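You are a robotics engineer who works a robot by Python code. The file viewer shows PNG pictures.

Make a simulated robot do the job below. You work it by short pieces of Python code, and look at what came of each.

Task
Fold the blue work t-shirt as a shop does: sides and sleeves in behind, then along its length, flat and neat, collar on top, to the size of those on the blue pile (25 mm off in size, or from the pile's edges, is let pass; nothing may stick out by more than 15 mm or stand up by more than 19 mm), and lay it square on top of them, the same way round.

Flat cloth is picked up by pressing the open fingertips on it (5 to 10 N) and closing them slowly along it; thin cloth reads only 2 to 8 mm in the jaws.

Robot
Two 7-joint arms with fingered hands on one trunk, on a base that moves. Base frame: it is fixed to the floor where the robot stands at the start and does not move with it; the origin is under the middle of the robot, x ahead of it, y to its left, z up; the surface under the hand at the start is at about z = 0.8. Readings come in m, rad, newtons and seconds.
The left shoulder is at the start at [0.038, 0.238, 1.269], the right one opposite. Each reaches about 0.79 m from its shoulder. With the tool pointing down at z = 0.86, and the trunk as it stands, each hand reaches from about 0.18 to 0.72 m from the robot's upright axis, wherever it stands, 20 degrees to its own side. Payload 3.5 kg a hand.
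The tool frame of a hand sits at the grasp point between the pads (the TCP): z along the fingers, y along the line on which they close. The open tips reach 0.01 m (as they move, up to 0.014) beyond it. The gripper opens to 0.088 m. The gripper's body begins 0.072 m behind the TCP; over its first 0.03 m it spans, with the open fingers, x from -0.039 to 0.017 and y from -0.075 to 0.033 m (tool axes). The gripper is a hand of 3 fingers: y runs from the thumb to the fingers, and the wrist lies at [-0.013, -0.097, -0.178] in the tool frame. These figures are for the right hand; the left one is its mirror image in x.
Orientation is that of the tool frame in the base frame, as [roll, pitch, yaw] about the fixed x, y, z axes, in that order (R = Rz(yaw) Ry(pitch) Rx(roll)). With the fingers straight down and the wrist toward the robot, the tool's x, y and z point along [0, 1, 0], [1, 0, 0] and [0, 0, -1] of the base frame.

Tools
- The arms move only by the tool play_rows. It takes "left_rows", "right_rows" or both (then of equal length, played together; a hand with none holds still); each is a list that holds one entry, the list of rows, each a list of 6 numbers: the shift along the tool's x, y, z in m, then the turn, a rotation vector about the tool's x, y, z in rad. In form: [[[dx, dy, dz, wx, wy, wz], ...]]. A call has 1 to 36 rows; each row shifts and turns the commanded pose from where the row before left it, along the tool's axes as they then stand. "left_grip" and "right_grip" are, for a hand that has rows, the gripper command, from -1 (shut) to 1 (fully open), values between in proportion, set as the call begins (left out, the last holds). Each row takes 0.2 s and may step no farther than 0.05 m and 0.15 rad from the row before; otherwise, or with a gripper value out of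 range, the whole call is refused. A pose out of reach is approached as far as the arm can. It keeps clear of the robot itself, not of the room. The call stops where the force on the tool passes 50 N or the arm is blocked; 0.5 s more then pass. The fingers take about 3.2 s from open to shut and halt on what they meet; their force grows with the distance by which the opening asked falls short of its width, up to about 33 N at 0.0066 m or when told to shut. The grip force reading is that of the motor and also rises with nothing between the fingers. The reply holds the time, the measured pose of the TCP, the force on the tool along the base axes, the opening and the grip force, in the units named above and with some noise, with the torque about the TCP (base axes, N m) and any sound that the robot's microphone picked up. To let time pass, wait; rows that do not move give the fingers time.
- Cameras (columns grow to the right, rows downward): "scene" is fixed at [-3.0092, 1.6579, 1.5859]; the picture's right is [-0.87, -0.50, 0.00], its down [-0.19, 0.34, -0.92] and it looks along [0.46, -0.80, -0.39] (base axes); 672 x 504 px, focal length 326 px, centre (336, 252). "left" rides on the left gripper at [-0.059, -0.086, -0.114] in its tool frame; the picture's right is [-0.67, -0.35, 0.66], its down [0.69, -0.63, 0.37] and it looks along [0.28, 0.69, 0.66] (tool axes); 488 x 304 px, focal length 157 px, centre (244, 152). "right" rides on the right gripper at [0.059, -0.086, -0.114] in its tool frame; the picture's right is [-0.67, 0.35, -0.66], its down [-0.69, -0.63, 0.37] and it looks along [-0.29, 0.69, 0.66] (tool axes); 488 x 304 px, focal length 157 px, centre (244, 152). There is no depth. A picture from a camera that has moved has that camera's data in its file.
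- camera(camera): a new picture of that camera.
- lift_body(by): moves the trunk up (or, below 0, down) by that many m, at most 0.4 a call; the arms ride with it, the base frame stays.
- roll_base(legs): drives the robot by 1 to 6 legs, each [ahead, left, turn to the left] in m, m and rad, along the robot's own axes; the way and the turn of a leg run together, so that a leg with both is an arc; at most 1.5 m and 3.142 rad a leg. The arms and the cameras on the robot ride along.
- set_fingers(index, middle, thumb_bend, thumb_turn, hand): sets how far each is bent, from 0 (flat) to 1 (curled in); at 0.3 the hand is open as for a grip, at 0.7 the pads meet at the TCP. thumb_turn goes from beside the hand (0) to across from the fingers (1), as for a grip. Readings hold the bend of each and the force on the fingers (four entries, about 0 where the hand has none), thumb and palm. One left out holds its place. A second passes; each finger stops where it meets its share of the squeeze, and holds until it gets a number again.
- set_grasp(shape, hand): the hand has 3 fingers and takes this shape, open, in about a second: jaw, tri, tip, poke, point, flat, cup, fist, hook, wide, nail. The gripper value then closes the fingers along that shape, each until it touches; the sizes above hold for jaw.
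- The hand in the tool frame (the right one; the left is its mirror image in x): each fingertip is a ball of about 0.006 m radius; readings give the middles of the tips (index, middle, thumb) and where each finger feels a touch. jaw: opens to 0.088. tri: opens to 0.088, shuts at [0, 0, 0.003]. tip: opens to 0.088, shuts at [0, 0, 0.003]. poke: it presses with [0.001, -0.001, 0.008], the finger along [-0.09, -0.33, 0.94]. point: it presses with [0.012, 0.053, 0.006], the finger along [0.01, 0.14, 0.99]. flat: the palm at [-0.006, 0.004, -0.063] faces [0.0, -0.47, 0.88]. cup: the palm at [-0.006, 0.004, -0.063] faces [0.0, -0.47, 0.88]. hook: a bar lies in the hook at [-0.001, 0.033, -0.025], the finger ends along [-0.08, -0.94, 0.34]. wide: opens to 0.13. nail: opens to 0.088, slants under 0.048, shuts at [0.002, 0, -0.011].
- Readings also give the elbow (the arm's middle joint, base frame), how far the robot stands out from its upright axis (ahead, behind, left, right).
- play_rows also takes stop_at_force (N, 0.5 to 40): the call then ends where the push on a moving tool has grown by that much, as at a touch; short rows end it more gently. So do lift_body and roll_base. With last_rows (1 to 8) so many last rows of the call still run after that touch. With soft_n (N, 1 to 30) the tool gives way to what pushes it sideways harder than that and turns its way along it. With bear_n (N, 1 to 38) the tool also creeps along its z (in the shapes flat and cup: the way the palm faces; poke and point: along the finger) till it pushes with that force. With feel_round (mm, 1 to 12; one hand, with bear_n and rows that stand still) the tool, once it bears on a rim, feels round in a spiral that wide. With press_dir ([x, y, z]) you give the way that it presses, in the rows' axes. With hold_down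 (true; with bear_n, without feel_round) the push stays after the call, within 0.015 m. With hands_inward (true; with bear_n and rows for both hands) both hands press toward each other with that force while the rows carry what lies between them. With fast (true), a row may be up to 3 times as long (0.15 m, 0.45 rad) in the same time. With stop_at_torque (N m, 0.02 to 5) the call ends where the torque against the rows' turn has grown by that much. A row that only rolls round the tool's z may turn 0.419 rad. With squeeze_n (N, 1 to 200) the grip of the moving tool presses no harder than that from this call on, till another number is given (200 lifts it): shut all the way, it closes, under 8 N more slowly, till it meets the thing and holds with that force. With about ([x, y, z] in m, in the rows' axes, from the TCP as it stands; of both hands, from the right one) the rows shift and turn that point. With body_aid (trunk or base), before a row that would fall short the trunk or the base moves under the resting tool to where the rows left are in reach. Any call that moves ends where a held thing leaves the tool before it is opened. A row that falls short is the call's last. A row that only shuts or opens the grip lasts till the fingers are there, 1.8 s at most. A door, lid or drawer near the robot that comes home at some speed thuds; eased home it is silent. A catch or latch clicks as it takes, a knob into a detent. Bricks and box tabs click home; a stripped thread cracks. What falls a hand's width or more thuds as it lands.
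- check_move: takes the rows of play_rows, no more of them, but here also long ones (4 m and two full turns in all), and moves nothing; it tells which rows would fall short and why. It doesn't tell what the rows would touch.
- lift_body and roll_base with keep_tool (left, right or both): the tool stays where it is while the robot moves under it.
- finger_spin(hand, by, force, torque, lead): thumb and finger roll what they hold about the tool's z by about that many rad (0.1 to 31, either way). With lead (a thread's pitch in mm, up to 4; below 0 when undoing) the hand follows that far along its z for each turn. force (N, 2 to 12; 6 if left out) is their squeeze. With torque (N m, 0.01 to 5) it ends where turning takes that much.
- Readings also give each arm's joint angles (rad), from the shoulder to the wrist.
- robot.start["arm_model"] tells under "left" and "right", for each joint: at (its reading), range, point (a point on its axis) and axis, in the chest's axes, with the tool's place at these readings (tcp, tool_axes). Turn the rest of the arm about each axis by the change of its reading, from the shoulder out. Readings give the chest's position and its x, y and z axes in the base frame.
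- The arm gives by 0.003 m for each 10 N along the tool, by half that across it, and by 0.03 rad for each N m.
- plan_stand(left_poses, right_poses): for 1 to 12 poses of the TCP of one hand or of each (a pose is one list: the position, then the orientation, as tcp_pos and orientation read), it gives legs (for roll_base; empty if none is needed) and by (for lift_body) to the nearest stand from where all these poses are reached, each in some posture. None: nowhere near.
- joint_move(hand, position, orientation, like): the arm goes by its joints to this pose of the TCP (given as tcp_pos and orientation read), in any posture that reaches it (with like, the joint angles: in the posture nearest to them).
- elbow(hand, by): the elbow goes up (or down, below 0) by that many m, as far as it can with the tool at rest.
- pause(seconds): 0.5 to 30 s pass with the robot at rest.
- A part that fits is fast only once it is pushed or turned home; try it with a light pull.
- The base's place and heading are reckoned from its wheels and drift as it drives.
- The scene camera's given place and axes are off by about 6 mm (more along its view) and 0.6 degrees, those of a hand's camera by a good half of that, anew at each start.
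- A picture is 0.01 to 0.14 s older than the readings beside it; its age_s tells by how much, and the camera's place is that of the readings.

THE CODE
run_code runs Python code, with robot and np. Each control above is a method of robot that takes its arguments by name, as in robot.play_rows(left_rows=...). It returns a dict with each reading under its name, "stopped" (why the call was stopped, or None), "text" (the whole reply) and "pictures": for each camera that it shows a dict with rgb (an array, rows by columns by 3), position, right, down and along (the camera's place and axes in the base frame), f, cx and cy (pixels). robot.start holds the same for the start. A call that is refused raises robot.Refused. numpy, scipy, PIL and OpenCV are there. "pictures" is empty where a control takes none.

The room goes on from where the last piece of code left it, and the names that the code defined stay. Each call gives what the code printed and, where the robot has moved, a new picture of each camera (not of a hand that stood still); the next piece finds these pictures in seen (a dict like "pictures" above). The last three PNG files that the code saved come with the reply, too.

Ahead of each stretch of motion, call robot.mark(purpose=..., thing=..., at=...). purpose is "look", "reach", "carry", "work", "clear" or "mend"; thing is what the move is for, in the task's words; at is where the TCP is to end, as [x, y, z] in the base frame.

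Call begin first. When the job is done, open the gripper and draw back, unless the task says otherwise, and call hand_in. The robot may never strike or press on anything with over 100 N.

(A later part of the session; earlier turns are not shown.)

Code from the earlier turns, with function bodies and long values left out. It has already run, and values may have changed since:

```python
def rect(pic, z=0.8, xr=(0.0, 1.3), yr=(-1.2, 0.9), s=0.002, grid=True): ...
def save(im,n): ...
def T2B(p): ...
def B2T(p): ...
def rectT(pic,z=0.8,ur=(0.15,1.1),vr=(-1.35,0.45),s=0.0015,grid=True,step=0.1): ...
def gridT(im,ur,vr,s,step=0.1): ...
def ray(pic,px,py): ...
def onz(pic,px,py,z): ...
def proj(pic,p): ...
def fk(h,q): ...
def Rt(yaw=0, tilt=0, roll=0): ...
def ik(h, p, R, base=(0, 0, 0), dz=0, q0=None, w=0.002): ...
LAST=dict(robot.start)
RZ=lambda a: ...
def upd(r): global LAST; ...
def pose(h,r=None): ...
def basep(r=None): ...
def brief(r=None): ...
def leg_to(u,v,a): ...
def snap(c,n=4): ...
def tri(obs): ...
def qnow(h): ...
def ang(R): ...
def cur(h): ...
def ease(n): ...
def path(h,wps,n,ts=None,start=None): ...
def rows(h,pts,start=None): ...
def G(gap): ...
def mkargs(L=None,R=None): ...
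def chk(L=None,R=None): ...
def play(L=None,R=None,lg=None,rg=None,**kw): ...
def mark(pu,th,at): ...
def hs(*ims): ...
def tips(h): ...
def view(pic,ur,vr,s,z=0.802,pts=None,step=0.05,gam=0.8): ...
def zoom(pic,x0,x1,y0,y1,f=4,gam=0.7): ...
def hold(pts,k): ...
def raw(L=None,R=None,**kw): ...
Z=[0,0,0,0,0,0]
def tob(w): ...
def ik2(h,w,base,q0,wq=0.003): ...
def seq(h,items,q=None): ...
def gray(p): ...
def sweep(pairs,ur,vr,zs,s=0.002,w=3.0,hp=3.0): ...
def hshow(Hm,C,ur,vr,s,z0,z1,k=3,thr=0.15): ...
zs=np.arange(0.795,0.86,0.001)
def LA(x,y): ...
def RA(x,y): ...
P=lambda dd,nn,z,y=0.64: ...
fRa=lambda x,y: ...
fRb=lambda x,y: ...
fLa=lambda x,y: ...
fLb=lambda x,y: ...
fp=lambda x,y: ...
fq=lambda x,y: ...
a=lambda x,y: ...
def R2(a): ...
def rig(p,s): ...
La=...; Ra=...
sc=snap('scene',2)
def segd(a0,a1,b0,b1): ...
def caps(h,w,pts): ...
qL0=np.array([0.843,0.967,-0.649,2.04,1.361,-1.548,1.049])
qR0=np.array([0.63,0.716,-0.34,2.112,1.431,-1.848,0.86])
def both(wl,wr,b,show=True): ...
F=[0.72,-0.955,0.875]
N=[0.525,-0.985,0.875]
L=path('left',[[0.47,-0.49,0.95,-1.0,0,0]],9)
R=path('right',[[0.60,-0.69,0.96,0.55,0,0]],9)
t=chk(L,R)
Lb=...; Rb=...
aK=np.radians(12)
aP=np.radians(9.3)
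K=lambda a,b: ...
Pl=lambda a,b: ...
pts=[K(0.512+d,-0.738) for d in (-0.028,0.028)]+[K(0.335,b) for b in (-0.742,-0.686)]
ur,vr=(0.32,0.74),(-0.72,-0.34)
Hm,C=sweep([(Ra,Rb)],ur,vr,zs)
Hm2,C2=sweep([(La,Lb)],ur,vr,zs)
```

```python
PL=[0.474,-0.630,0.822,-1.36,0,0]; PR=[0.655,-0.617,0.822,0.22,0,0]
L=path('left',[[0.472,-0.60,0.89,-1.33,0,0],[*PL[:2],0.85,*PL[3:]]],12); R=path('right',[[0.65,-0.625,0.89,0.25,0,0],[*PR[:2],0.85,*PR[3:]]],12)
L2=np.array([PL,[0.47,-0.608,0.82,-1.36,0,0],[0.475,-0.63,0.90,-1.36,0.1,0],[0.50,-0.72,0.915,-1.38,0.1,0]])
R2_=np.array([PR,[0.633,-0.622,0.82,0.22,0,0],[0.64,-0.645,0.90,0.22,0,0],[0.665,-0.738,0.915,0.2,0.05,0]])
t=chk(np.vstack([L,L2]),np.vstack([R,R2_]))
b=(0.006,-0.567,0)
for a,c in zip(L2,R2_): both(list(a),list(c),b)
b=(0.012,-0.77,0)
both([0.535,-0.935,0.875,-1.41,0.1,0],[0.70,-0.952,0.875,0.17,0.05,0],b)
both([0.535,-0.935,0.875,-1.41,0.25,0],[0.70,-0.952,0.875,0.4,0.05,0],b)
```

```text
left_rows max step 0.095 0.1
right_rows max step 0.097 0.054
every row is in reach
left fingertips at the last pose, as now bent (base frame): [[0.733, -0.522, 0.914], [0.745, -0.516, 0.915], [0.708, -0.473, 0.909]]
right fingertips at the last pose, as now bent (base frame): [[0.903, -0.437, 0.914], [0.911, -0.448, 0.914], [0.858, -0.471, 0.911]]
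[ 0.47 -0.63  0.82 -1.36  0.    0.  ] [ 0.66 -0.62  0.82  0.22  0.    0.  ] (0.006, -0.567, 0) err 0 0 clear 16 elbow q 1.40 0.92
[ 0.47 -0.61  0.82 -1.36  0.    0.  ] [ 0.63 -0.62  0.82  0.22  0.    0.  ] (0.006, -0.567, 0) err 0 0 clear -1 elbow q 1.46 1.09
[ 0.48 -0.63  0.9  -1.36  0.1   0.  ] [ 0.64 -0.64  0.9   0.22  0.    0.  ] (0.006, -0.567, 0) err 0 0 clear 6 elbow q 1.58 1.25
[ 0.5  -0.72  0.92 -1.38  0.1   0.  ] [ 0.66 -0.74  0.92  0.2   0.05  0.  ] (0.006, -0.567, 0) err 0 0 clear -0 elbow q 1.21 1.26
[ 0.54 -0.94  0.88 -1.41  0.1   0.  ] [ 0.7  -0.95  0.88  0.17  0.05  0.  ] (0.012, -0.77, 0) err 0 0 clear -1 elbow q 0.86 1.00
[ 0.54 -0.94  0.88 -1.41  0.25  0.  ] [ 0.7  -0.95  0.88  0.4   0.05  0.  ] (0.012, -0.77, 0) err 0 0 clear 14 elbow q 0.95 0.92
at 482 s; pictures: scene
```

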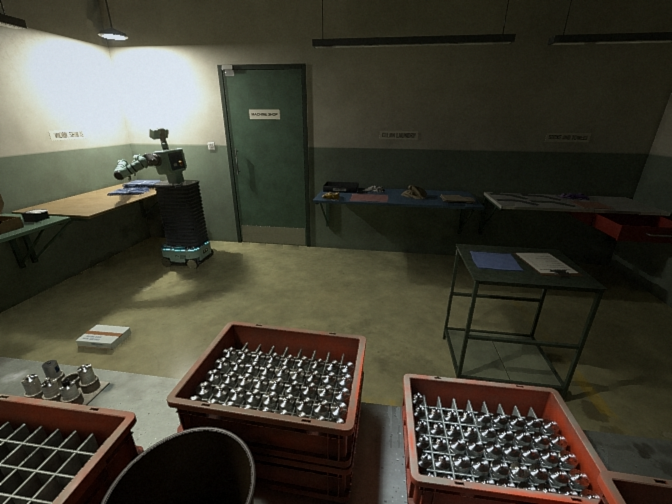

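```python
PL=[0.466,-0.632,0.823,-1.36,0,0]; PR=[0.659,-0.616,0.822,0.21,0,0]
L=path('left',[[0.466,-0.61,0.885,-1.33,0,0],[*PL[:2],0.85,*PL[3:]],PL],15); R=path('right',[[0.655,-0.622,0.885,0.24,0,0],[*PR[:2],0.85,*PR[3:]],PR],15)
t=chk(L,R)
if 'short' not in t:
    play(L,R,lg=0.045,rg=0.046)
    raw([[0,0,.001,0,0,0]]*2+[Z]*4,[[0,0,.001,0,0,0]]*2+[Z]*4,bear_n=7)
    print(tips('left').round(4),tips('right').round(4))
    p=snap('left',2); q=snap('right',2)
    save(hs(zoom(p,0,488,0,304,1.9,0.6),zoom(q,0,488,0,304,1.9,0.7)),'c.png')
```

```text
left_rows max step 0.018 0.042
right_rows max step 0.016 0.042
every row is in reach
left fingertips at the last pose, as now bent (base frame): [[0.67, -0.452, 0.819], [0.682, -0.445, 0.82], [0.644, -0.403, 0.82]]
right fingertips at the last pose, as now bent (base frame): [[0.855, -0.324, 0.82], [0.862, -0.336, 0.82], [0.81, -0.359, 0.82]]
t 486.3 stopped None base [ 0.006 -0.567 -0.003] chest z 1.182
left [ 0.4662 -0.6322  0.8229] roll,tilt,yaw [ 0.003 -0.004 -1.358] F [-0.1  1.   1.1] gap 0.0447 gf 0.1 ff [0.1, 0.1, 0.0, 0.0, 0.0, 0.0] elb [ 0.297 -0.296  0.994] q [0.922, 0.325, -0.916, 1.454, 1.377, -1.241, 0.005]
right [ 0.6584 -0.6157  0.823 ] roll,tilt,yaw [ 0.003 -0.001  0.21 ] F [-0.8  1.5  1.9] gap 0.0458 gf 0.1 ff [0.1, 0.0, 0.0, 0.0, 0.0, 0.0] elb [ 0.316 -0.795  1.021] q [1.042, 0.182, -0.599, 0.894, 0.712, -1.168, 0.787]
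t 488.4 stopped None base [ 0.006 -0.567 -0.003] chest z 1.1821
left [ 0.4667 -0.6322  0.8174] roll,tilt,yaw [ 0.004 -0.    -1.358] F [0.3 1.9 5.8] gap 0.0444 gf 0.0 ff [0.1, 0.1, 0.0, 0.1, 0.1, 0.0] elb [ 0.295 -0.297  0.992] q [0.915, 0.318, -0.916, 1.435, 1.372, -1.225, -0.017]
right [ 0.6581 -0.6155  0.8178] roll,tilt,yaw [0.003 0.002 0.211] F [ 1.1 -0.3  6.5] gap 0.0452 gf 0.0 ff [0.0, 0.0, 0.0, 0.0, 0.0, 0.0] elb [ 0.316 -0.793  1.021] q [1.042, 0.176, -0.602, 0.869, 0.703, -1.141, 0.775]
[[ 0.4678 -0.6608  0.8138]
 [ 0.4811 -0.6572  0.8146]
 [ 0.4603 -0.6038  0.8158]] [[ 0.686  -0.6058  0.8151]
 [ 0.6892 -0.6201  0.8149]
 [ 0.6292 -0.6222  0.816 ]]
at 488 s; pictures: scene, right, left, c.png
```

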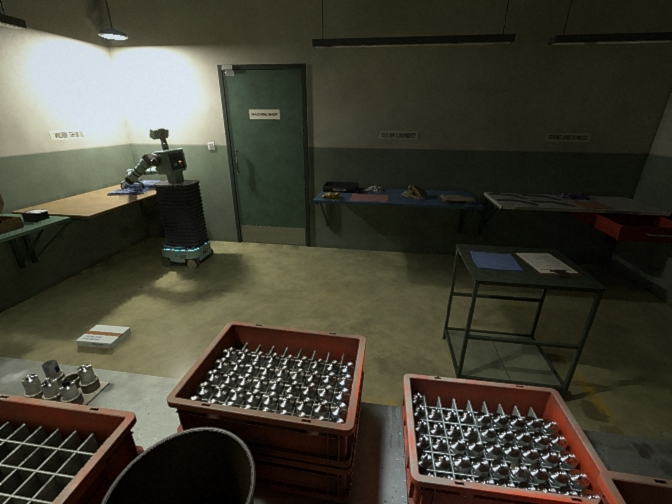

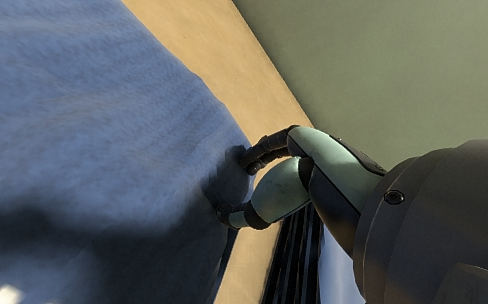

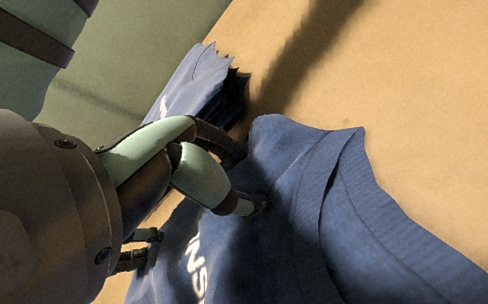

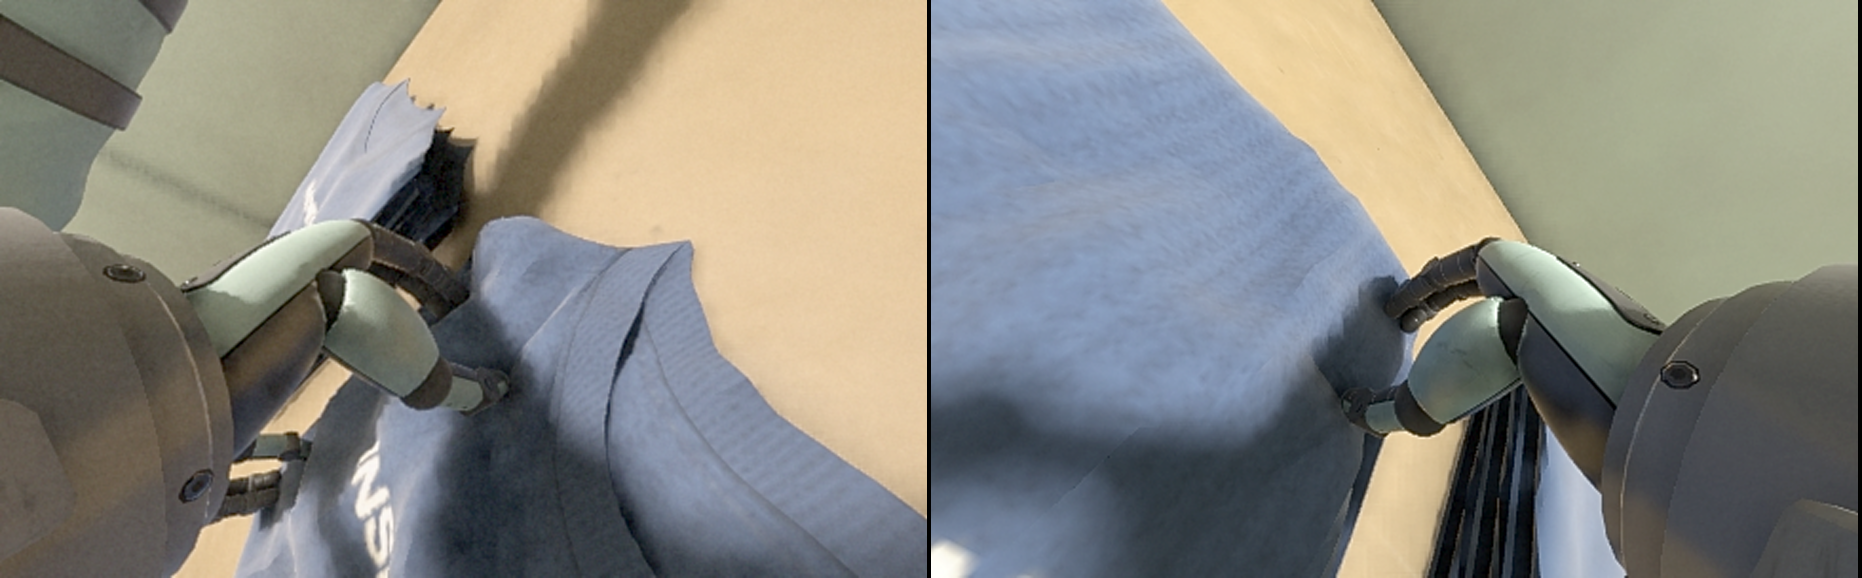

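```python
mark('carry','folded blue work t-shirt onto the blue pile',[0.71,-0.945,0.872])
raw([[0,-.0024,0,0,0,0]]*9+[Z]*2,[[0,-.002,0,0,0,0]]*9+[Z]*2,left_grip=-1,right_grip=-1,bear_n=7,squeeze_n=16)
l0=cur('left'); r0=cur('right')
L=path('left',[[l0[0],l0[1]-0.003,0.86,l0[3],0,0]],6); R=path('right',[[r0[0]+0.003,r0[1]-0.003,0.86,r0[3],0,0]],6)
play(L,R)
p=snap('left',2); q=snap('right',2)
save(hs(zoom(p,0,488,0,304,1.9,0.6),zoom(q,0,488,0,304,1.9,0.7)),'c.png')
```

```text
t 491.1 stopped None base [ 0.006 -0.567 -0.003] chest z 1.1821
left [ 0.4617 -0.6121  0.8173] roll,tilt,yaw [ 0.005  0.002 -1.358] F [ 1.1 -1.4  6.6] gap 0.0078 gf 16.4 ff [0.0, 0.1, 0.0, 0.0, 0.0, 0.0] elb [ 0.289 -0.277  0.99 ] q [0.883, 0.377, -0.909, 1.503, 1.386, -1.23, -0.019]
right [ 0.6401 -0.6187  0.8183] roll,tilt,yaw [0.003 0.002 0.211] F [0.8 0.2 6.1] gap 0.0014 gf 15.8 ff [0.0, 0.1, 0.0, 0.1, 0.0, 0.0] elb [ 0.305 -0.808  1.004] q [0.969, 0.206, -0.597, 1.019, 0.695, -1.223, 0.833]
t 493.1 stopped None base [ 0.006 -0.567 -0.003] chest z 1.182
left [ 0.4626 -0.6136  0.8561] roll,tilt,yaw [-0.005 -0.004 -1.358] F [-0.6  2.3 -1.7] gap 0.0064 gf 16.1 ff [0.0, 0.1, 0.0, 0.0, 0.0, 0.0] elb [ 0.303 -0.273  1.008] q [0.946, 0.41, -0.899, 1.574, 1.454, -1.311, 0.084]
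right [ 0.6434 -0.6225  0.8578] roll,tilt,yaw [-0.005 -0.     0.21 ] F [ 0.1 -0.6 -1.2] gap 0.0 gf 16.2 ff [0.0, 0.1, 0.0, 0.0, 0.1, 0.0] elb [ 0.31  -0.814  1.012] q [0.991, 0.229, -0.552, 1.115, 0.752, -1.374, 0.867]
at 496 s; pictures: scene, right, left, c.png
```

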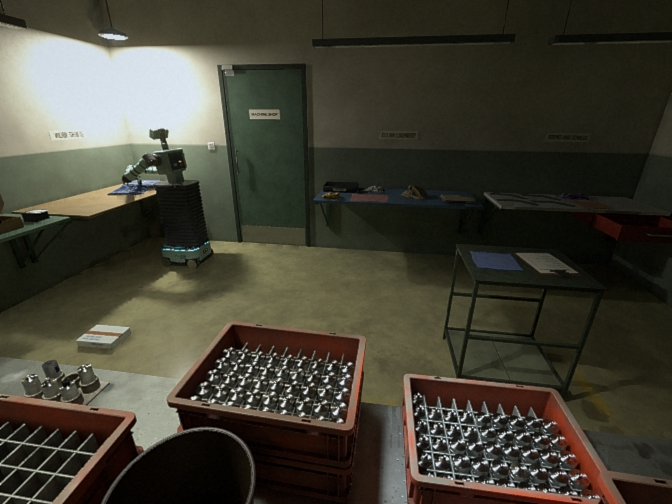

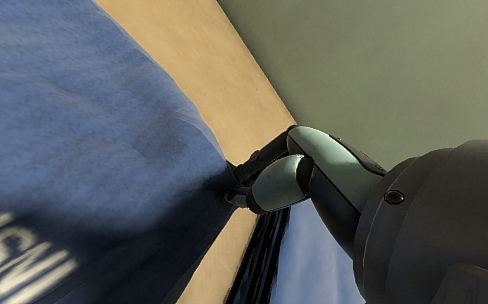

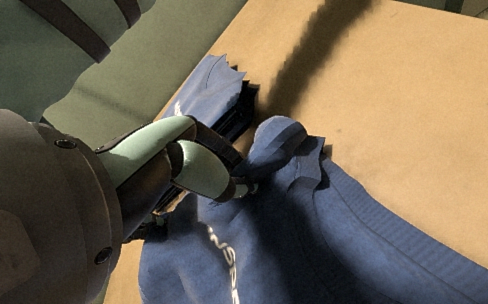

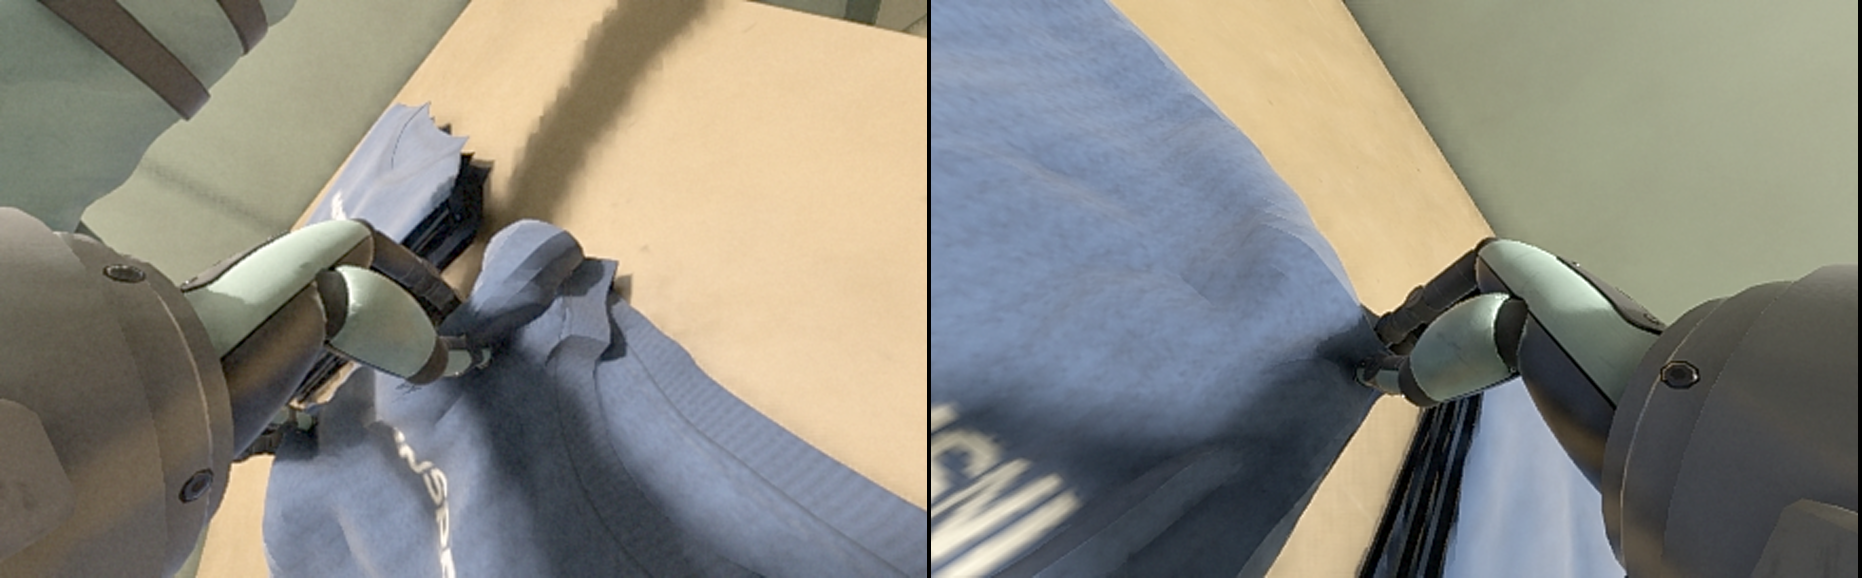

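```python
brief()
p=snap('left',4); q=snap('right',4); sc=snap('scene',6)
save(hs(zoom(p,120,350,80,260,4.2,0.5),zoom(q,100,320,120,304,4.1,0.45)),'c.png')
save(hs(view(p,(0.34,0.74),(-0.78,-0.44),0.0005,z=0.81,step=0.02),view(q,(0.44,0.76),(-0.78,-0.44),0.0005,z=0.805,step=0.02)),'b.png')
save(zoom(sc,100,200,150,215,12,0.7),'s.png')
```

```text
t 493.1 stopped None base [ 0.006 -0.567 -0.003] chest z 1.182
left [ 0.4626 -0.6136  0.8561] roll,tilt,yaw [-0.005 -0.004 -1.358] F [-0.6  2.3 -1.7] gap 0.0064 gf 16.1 ff [0.0, 0.1, 0.0, 0.0, 0.0, 0.0] elb [ 0.303 -0.273  1.008] q [0.946, 0.41, -0.899, 1.574, 1.454, -1.311, 0.084]
right [ 0.6434 -0.6225  0.8578] roll,tilt,yaw [-0.005 -0.     0.21 ] F [ 0.1 -0.6 -1.2] gap 0.0 gf 16.2 ff [0.0, 0.1, 0.0, 0.0, 0.1, 0.0] elb [ 0.31  -0.814  1.012] q [0.991, 0.229, -0.552, 1.115, 0.752, -1.374, 0.867]
at 501 s; pictures: c.png, b.png, s.png
```

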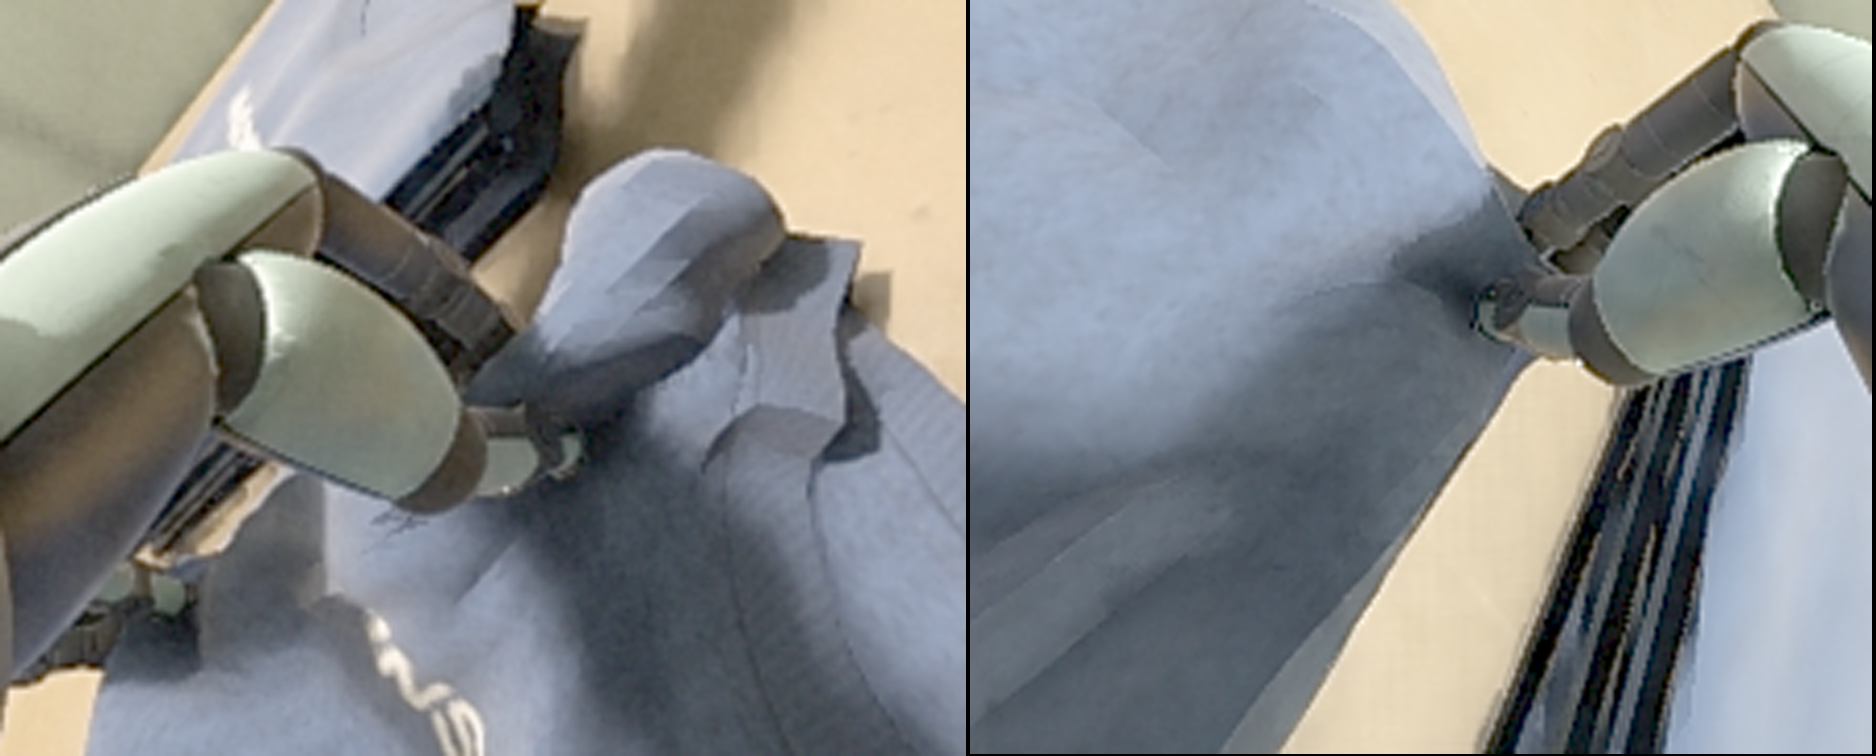

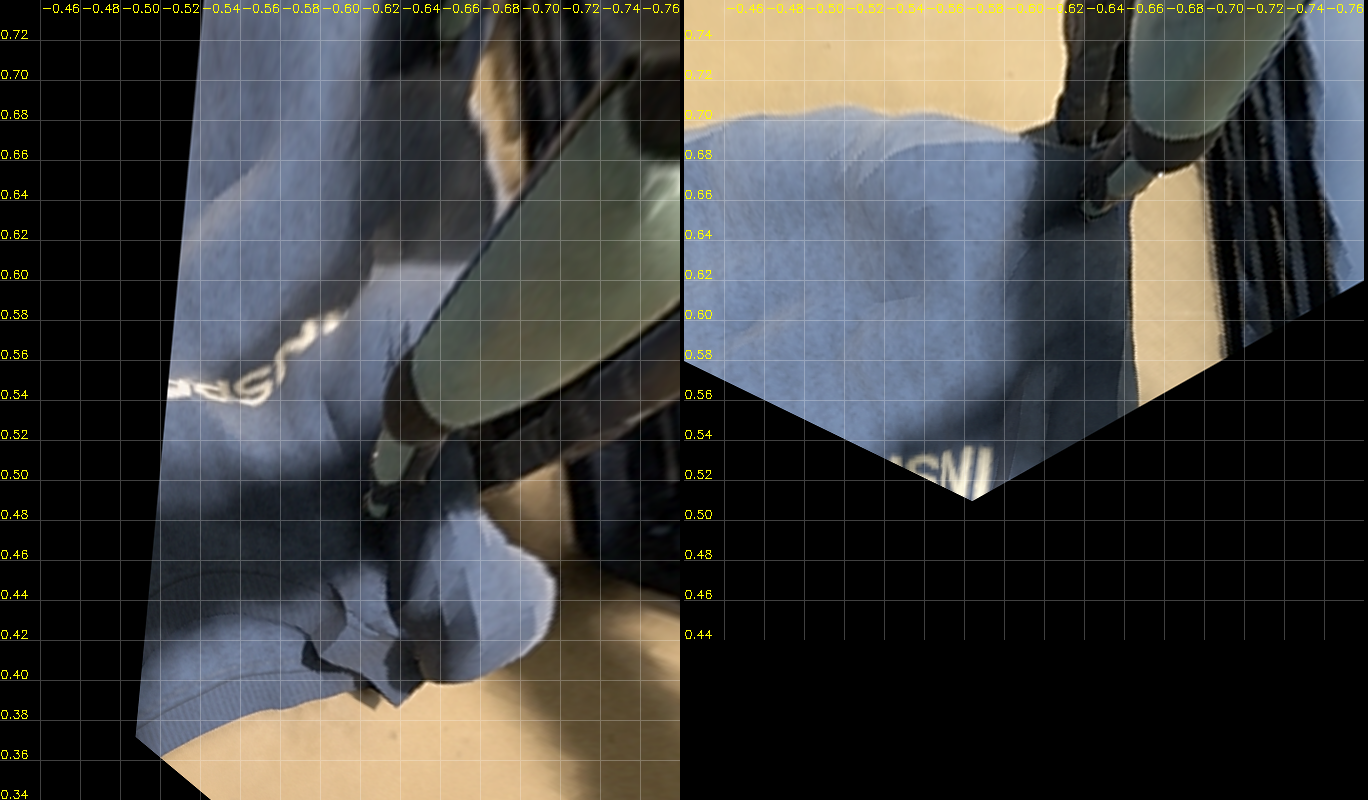

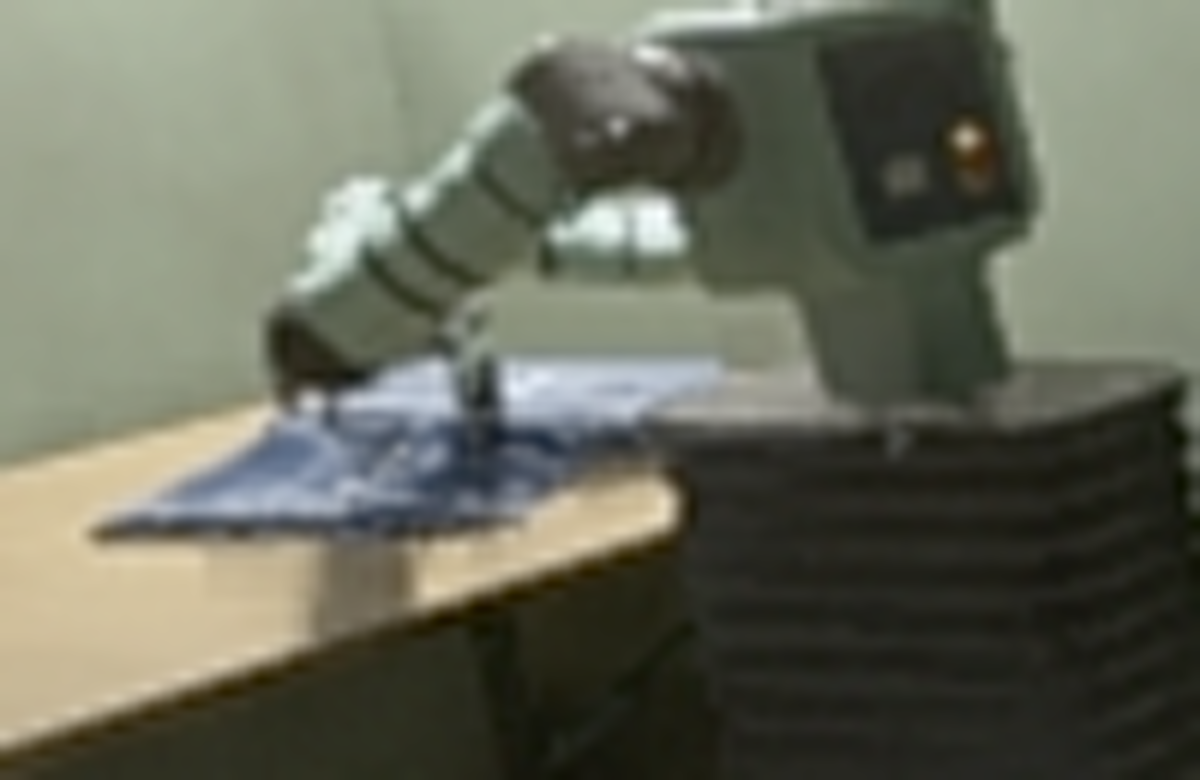

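```python
l0=cur('left'); r0=cur('right')
L=path('left',[[0.468,-0.635,0.905,-1.37,0.08,0]],7); R=path('right',[[0.654,-0.645,0.905,0.2,0.0,0]],7)
t=chk(L,R)
if 'short' not in t:
    play(L,R)
    p=snap('left',3); q=snap('right',3); sc=snap('scene',6)
    save(hs(zoom(p,0,488,0,304,1.9,0.55),zoom(q,0,488,0,304,1.9,0.55)),'c.png')
    save(zoom(sc,100,200,150,215,10,0.7),'s.png')
```

```text
left_rows max step 0.01 0.016
right_rows max step 0.01 0.002
every row is in reach
left fingertips at the last pose, as now bent (base frame): [[0.664, -0.438, 0.903], [0.674, -0.432, 0.903], [0.656, -0.421, 0.902]]
right fingertips at the last pose, as now bent (base frame): [[0.84, -0.367, 0.901], [0.848, -0.378, 0.901], [0.828, -0.379, 0.902]]
t 502.9 stopped None base [ 0.006 -0.567 -0.003] chest z 1.182
left [ 0.4679 -0.6354  0.9047] roll,tilt,yaw [-0.002  0.082 -1.368] F [ 0.8  1.8 -1.3] gap 0.0061 gf 15.8 ff [0.0, 0.1, 0.1, 0.0, 0.0, 0.0] elb [ 0.315 -0.279  1.023] q [1.004, 0.405, -0.855, 1.611, 1.499, -1.307, 0.112]
right [ 0.6543 -0.6454  0.9046] roll,tilt,yaw [ 0.003 -0.002  0.201] F [-0.1  2.  -0.3] gap 0.0 gf 16.3 ff [0.1, 0.1, 0.0, 0.1, 0.1, 0.0] elb [ 0.319 -0.827  1.027] q [1.033, 0.279, -0.478, 1.173, 0.852, -1.496, 0.862]
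at 503 s; pictures: scene, right, left, c.png, s.png
```

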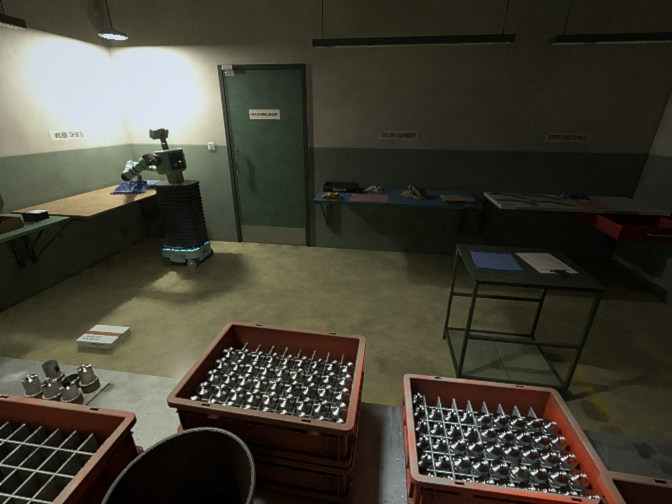

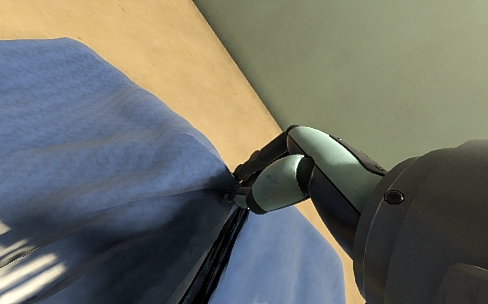

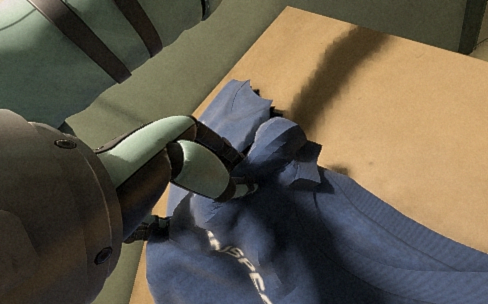

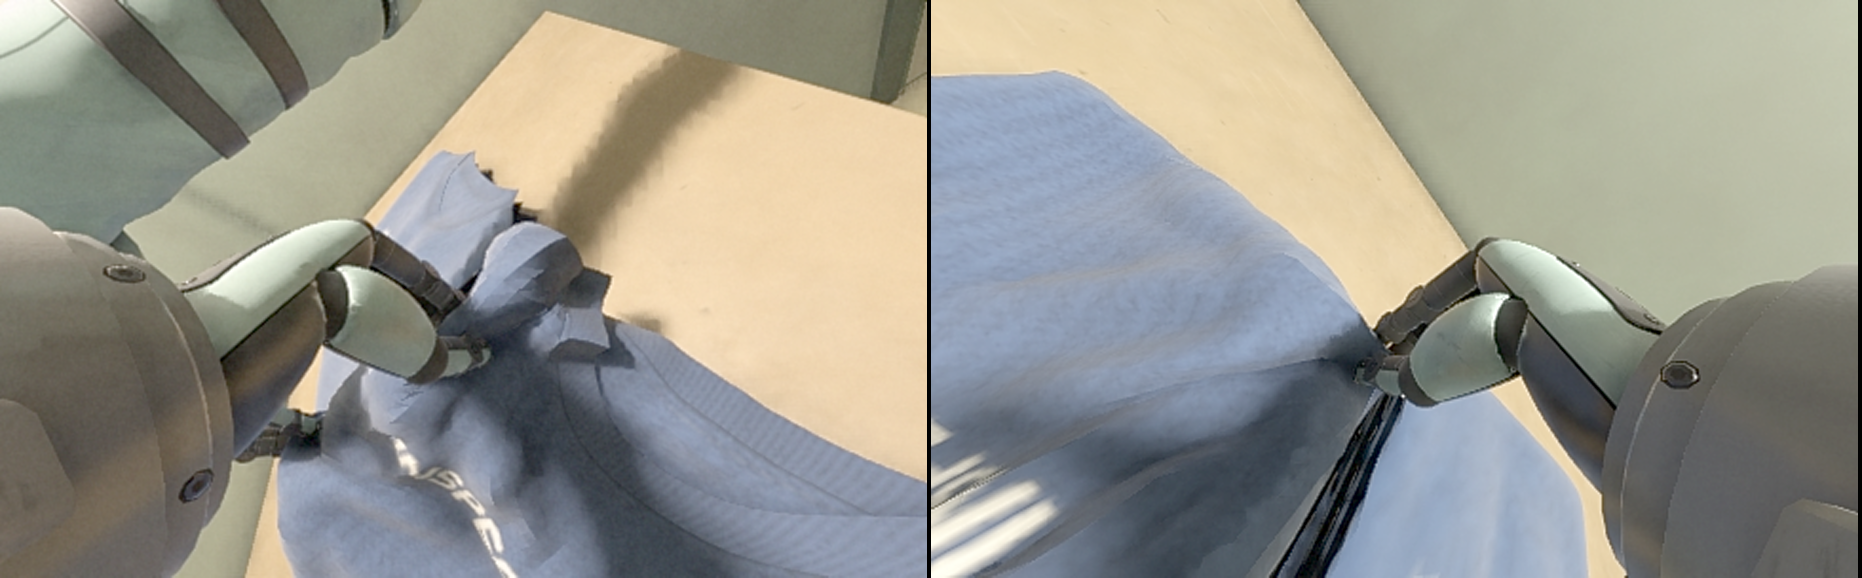

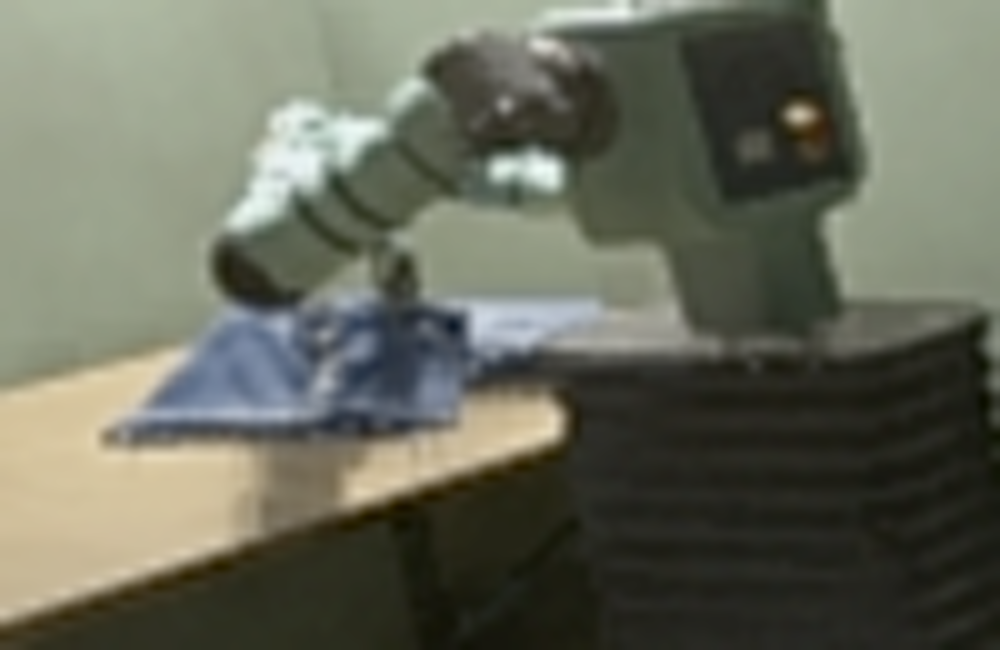

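```python
L=path('left',[[0.478,-0.665,0.918,-1.385,0.1,0]],4); R=path('right',[[0.664,-0.677,0.918,0.185,0.03,0]],4)
t=chk(L,R)
if 'short' not in t:
    play(L,R)
    r=upd(robot.roll_base(legs=[leg_to(0.014,-0.745,0.0)])); brief(); print(r['stands out'])
    p=snap('left',3); q=snap('right',3); sc=snap('scene',6)
    save(hs(zoom(p,0,488,0,304,1.9,0.6),zoom(q,0,488,0,304,1.9,0.6)),'c.png')
    save(hs(view(p,(0.38,0.84),(-1.06,-0.6),0.0006,z=0.85),view(q,(0.38,0.84),(-1.06,-0.6),0.0006,z=0.85)),'b.png')
    save(zoom(sc,100,200,150,215,10,0.7),'s.png')
```

```text
left_rows max step 0.011 0.008
right_rows max step 0.011 0.011
every row is in reach
left fingertips at the last pose, as now bent (base frame): [[0.684, -0.463, 0.916], [0.694, -0.456, 0.916], [0.676, -0.445, 0.915]]
right fingertips at the last pose, as now bent (base frame): [[0.86, -0.393, 0.914], [0.868, -0.404, 0.914], [0.849, -0.404, 0.915]]
t 504.7 stopped None base [ 0.006 -0.567 -0.003] chest z 1.182
left [ 0.4773 -0.6652  0.9179] roll,tilt,yaw [-0.     0.096 -1.384] F [ 1.   1.  -1.7] gap 0.0061 gf 16.3 ff [0.1, 0.0, 0.0, 0.0, 0.0, 0.0] elb [ 0.325 -0.307  1.033] q [1.072, 0.33, -0.857, 1.513, 1.51, -1.299, 0.093]
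right [ 0.6633 -0.6768  0.9179] roll,tilt,yaw [0.003 0.034 0.185] F [-1.1  0.6  1.1] gap 0.0 gf 16.4 ff [0.0, 0.0, 0.0, 0.0, 0.0, 0.0] elb [ 0.318 -0.847  1.028] q [1.016, 0.34, -0.443, 1.216, 0.869, -1.487, 0.831]
t 507.2 stopped None base [ 0.01  -0.746 -0.006] chest z 1.182
left [ 0.4858 -0.8442  0.9184] roll,tilt,yaw [ 0.     0.098 -1.384] F [ 2.3  0.5 -1.1] gap 0.0061 gf 15.3 ff [0.1, 0.1, 0.0, 0.0, 0.0, 0.1] elb [ 0.333 -0.485  1.033] q [1.072, 0.328, -0.855, 1.513, 1.51, -1.297, 0.089]
right [ 0.672  -0.8558  0.9181] roll,tilt,yaw [0.002 0.034 0.185] F [ 1.6 -0.7  1.1] gap 0.0 gf 15.8 ff [0.0, 0.1, 0.0, 0.1, 0.1, 0.0] elb [ 0.327 -1.025  1.029] q [1.018, 0.34, -0.443, 1.213, 0.869, -1.485, 0.829]
[0.7, 0.26, 0.33, 0.35]
at 507 s; pictures: scene, right, left, c.png, b.png, s.png
```

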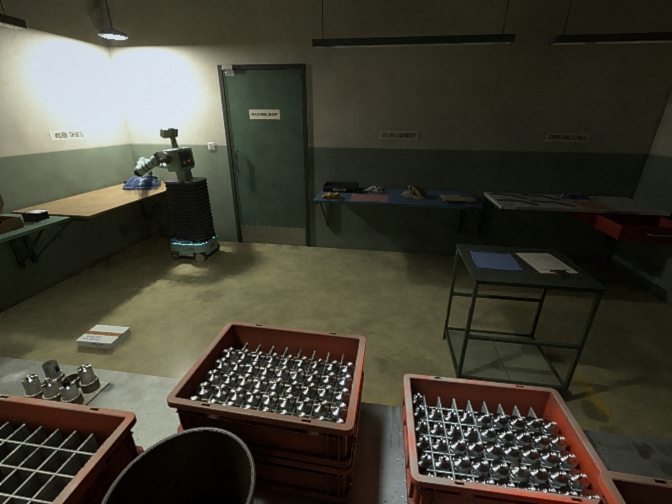

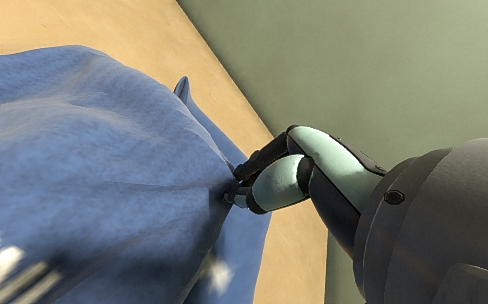

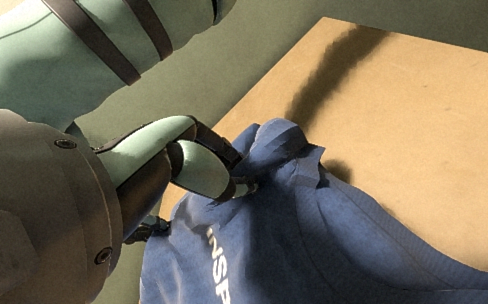

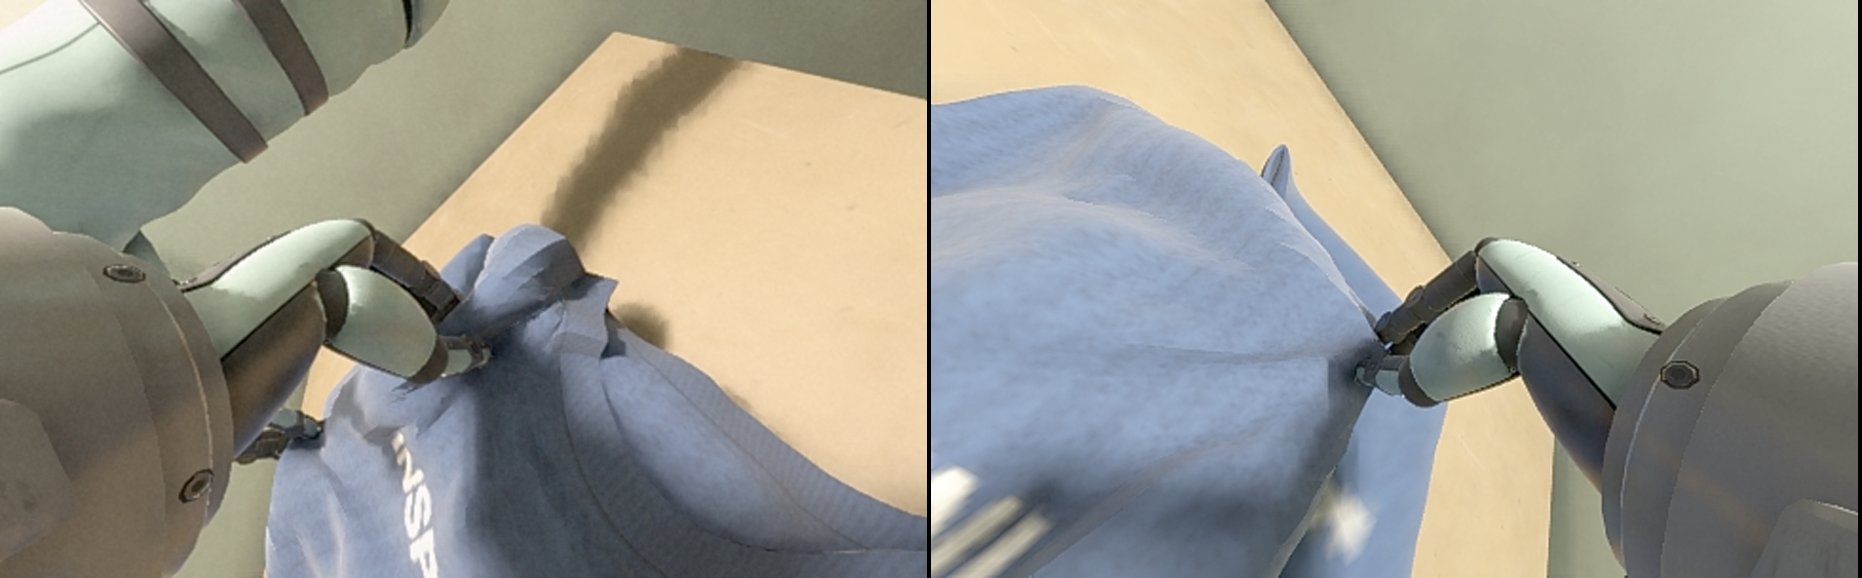

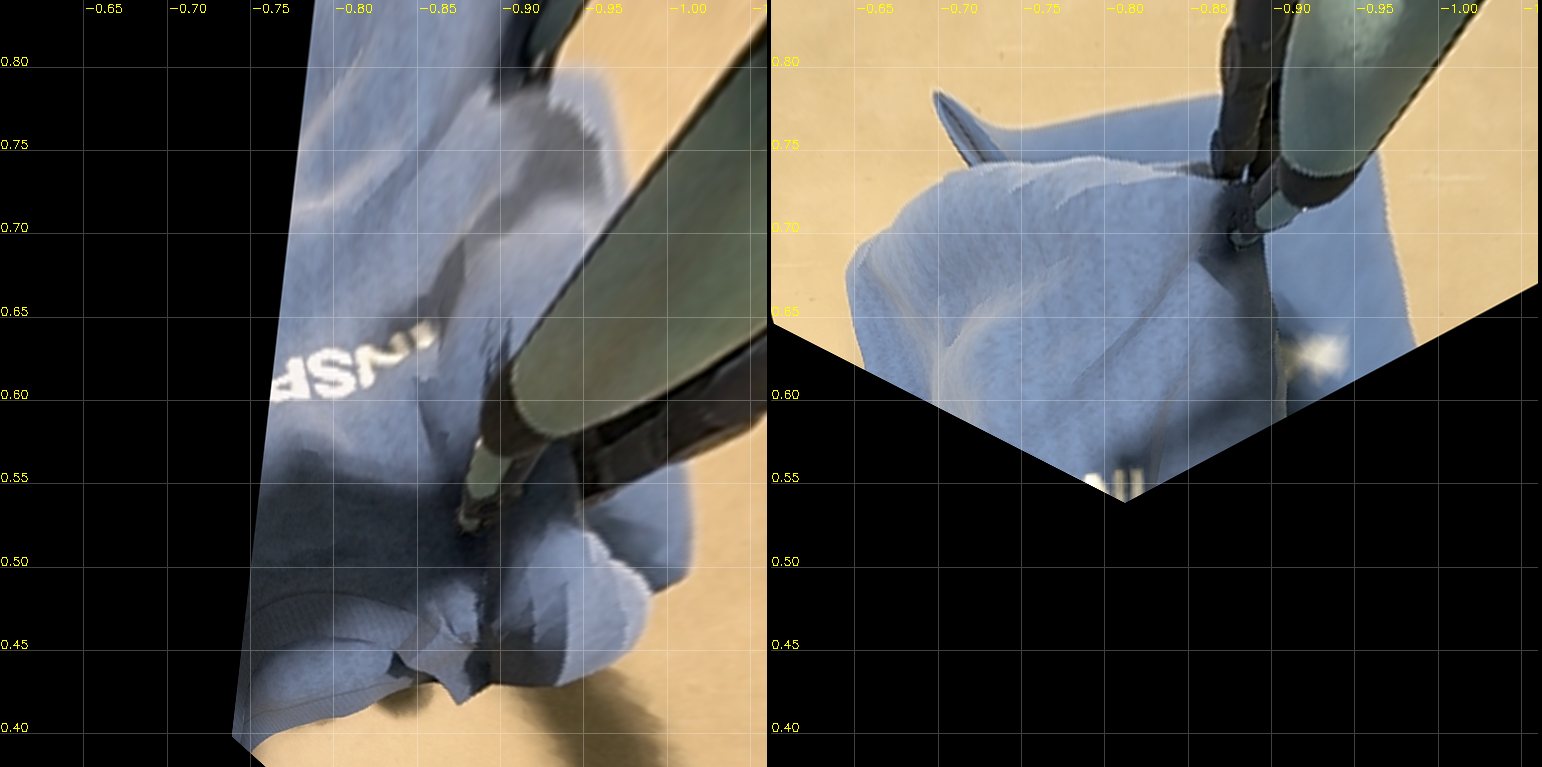

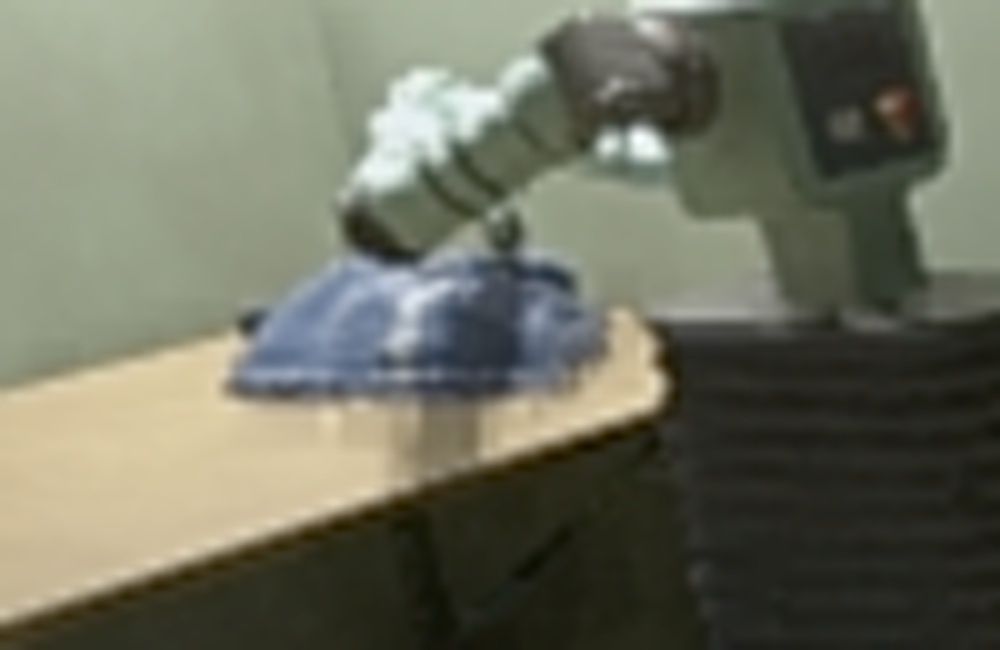

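```python
q=snap('right',6); p=snap('left',6)
save(hs(zoom(q,140,260,55,175,8,0.6),zoom(q,170,300,180,304,7.5,0.6)),'c.png')
# where is the spike, if it stays above the old corner / on rays at several heights
for z in (0.85,0.86,0.87,0.88,0.89,0.9): print(z,B2T(onz(q,186,77,z)).round(3),B2T(onz(q,174,93,z)).round(3))
print(B2T(np.array(q['position'])).round(3),B2T(np.array(p['position'])).round(3))
save(hs(view(Rb,(0.58,0.84),(-1.02,-0.62),0.0005,z=0.85,step=0.02),view(q,(0.58,0.84),(-1.02,-0.62),0.0005,z=0.85,step=0.02)),'b.png')
```

```text
0.85 [ 0.783 -0.699  0.85 ] [ 0.741 -0.72   0.85 ]
0.86 [ 0.772 -0.705  0.86 ] [ 0.731 -0.725  0.86 ]
0.87 [ 0.76  -0.711  0.87 ] [ 0.722 -0.73   0.87 ]
0.88 [ 0.748 -0.718  0.88 ] [ 0.713 -0.735  0.88 ]
0.89 [ 0.736 -0.724  0.89 ] [ 0.703 -0.741  0.89 ]
0.9 [ 0.725 -0.731  0.9  ] [ 0.694 -0.746  0.9  ]
[ 0.574 -0.813  1.029] [ 0.41  -0.758  1.023]
at 507 s; pictures: c.png, b.png
```

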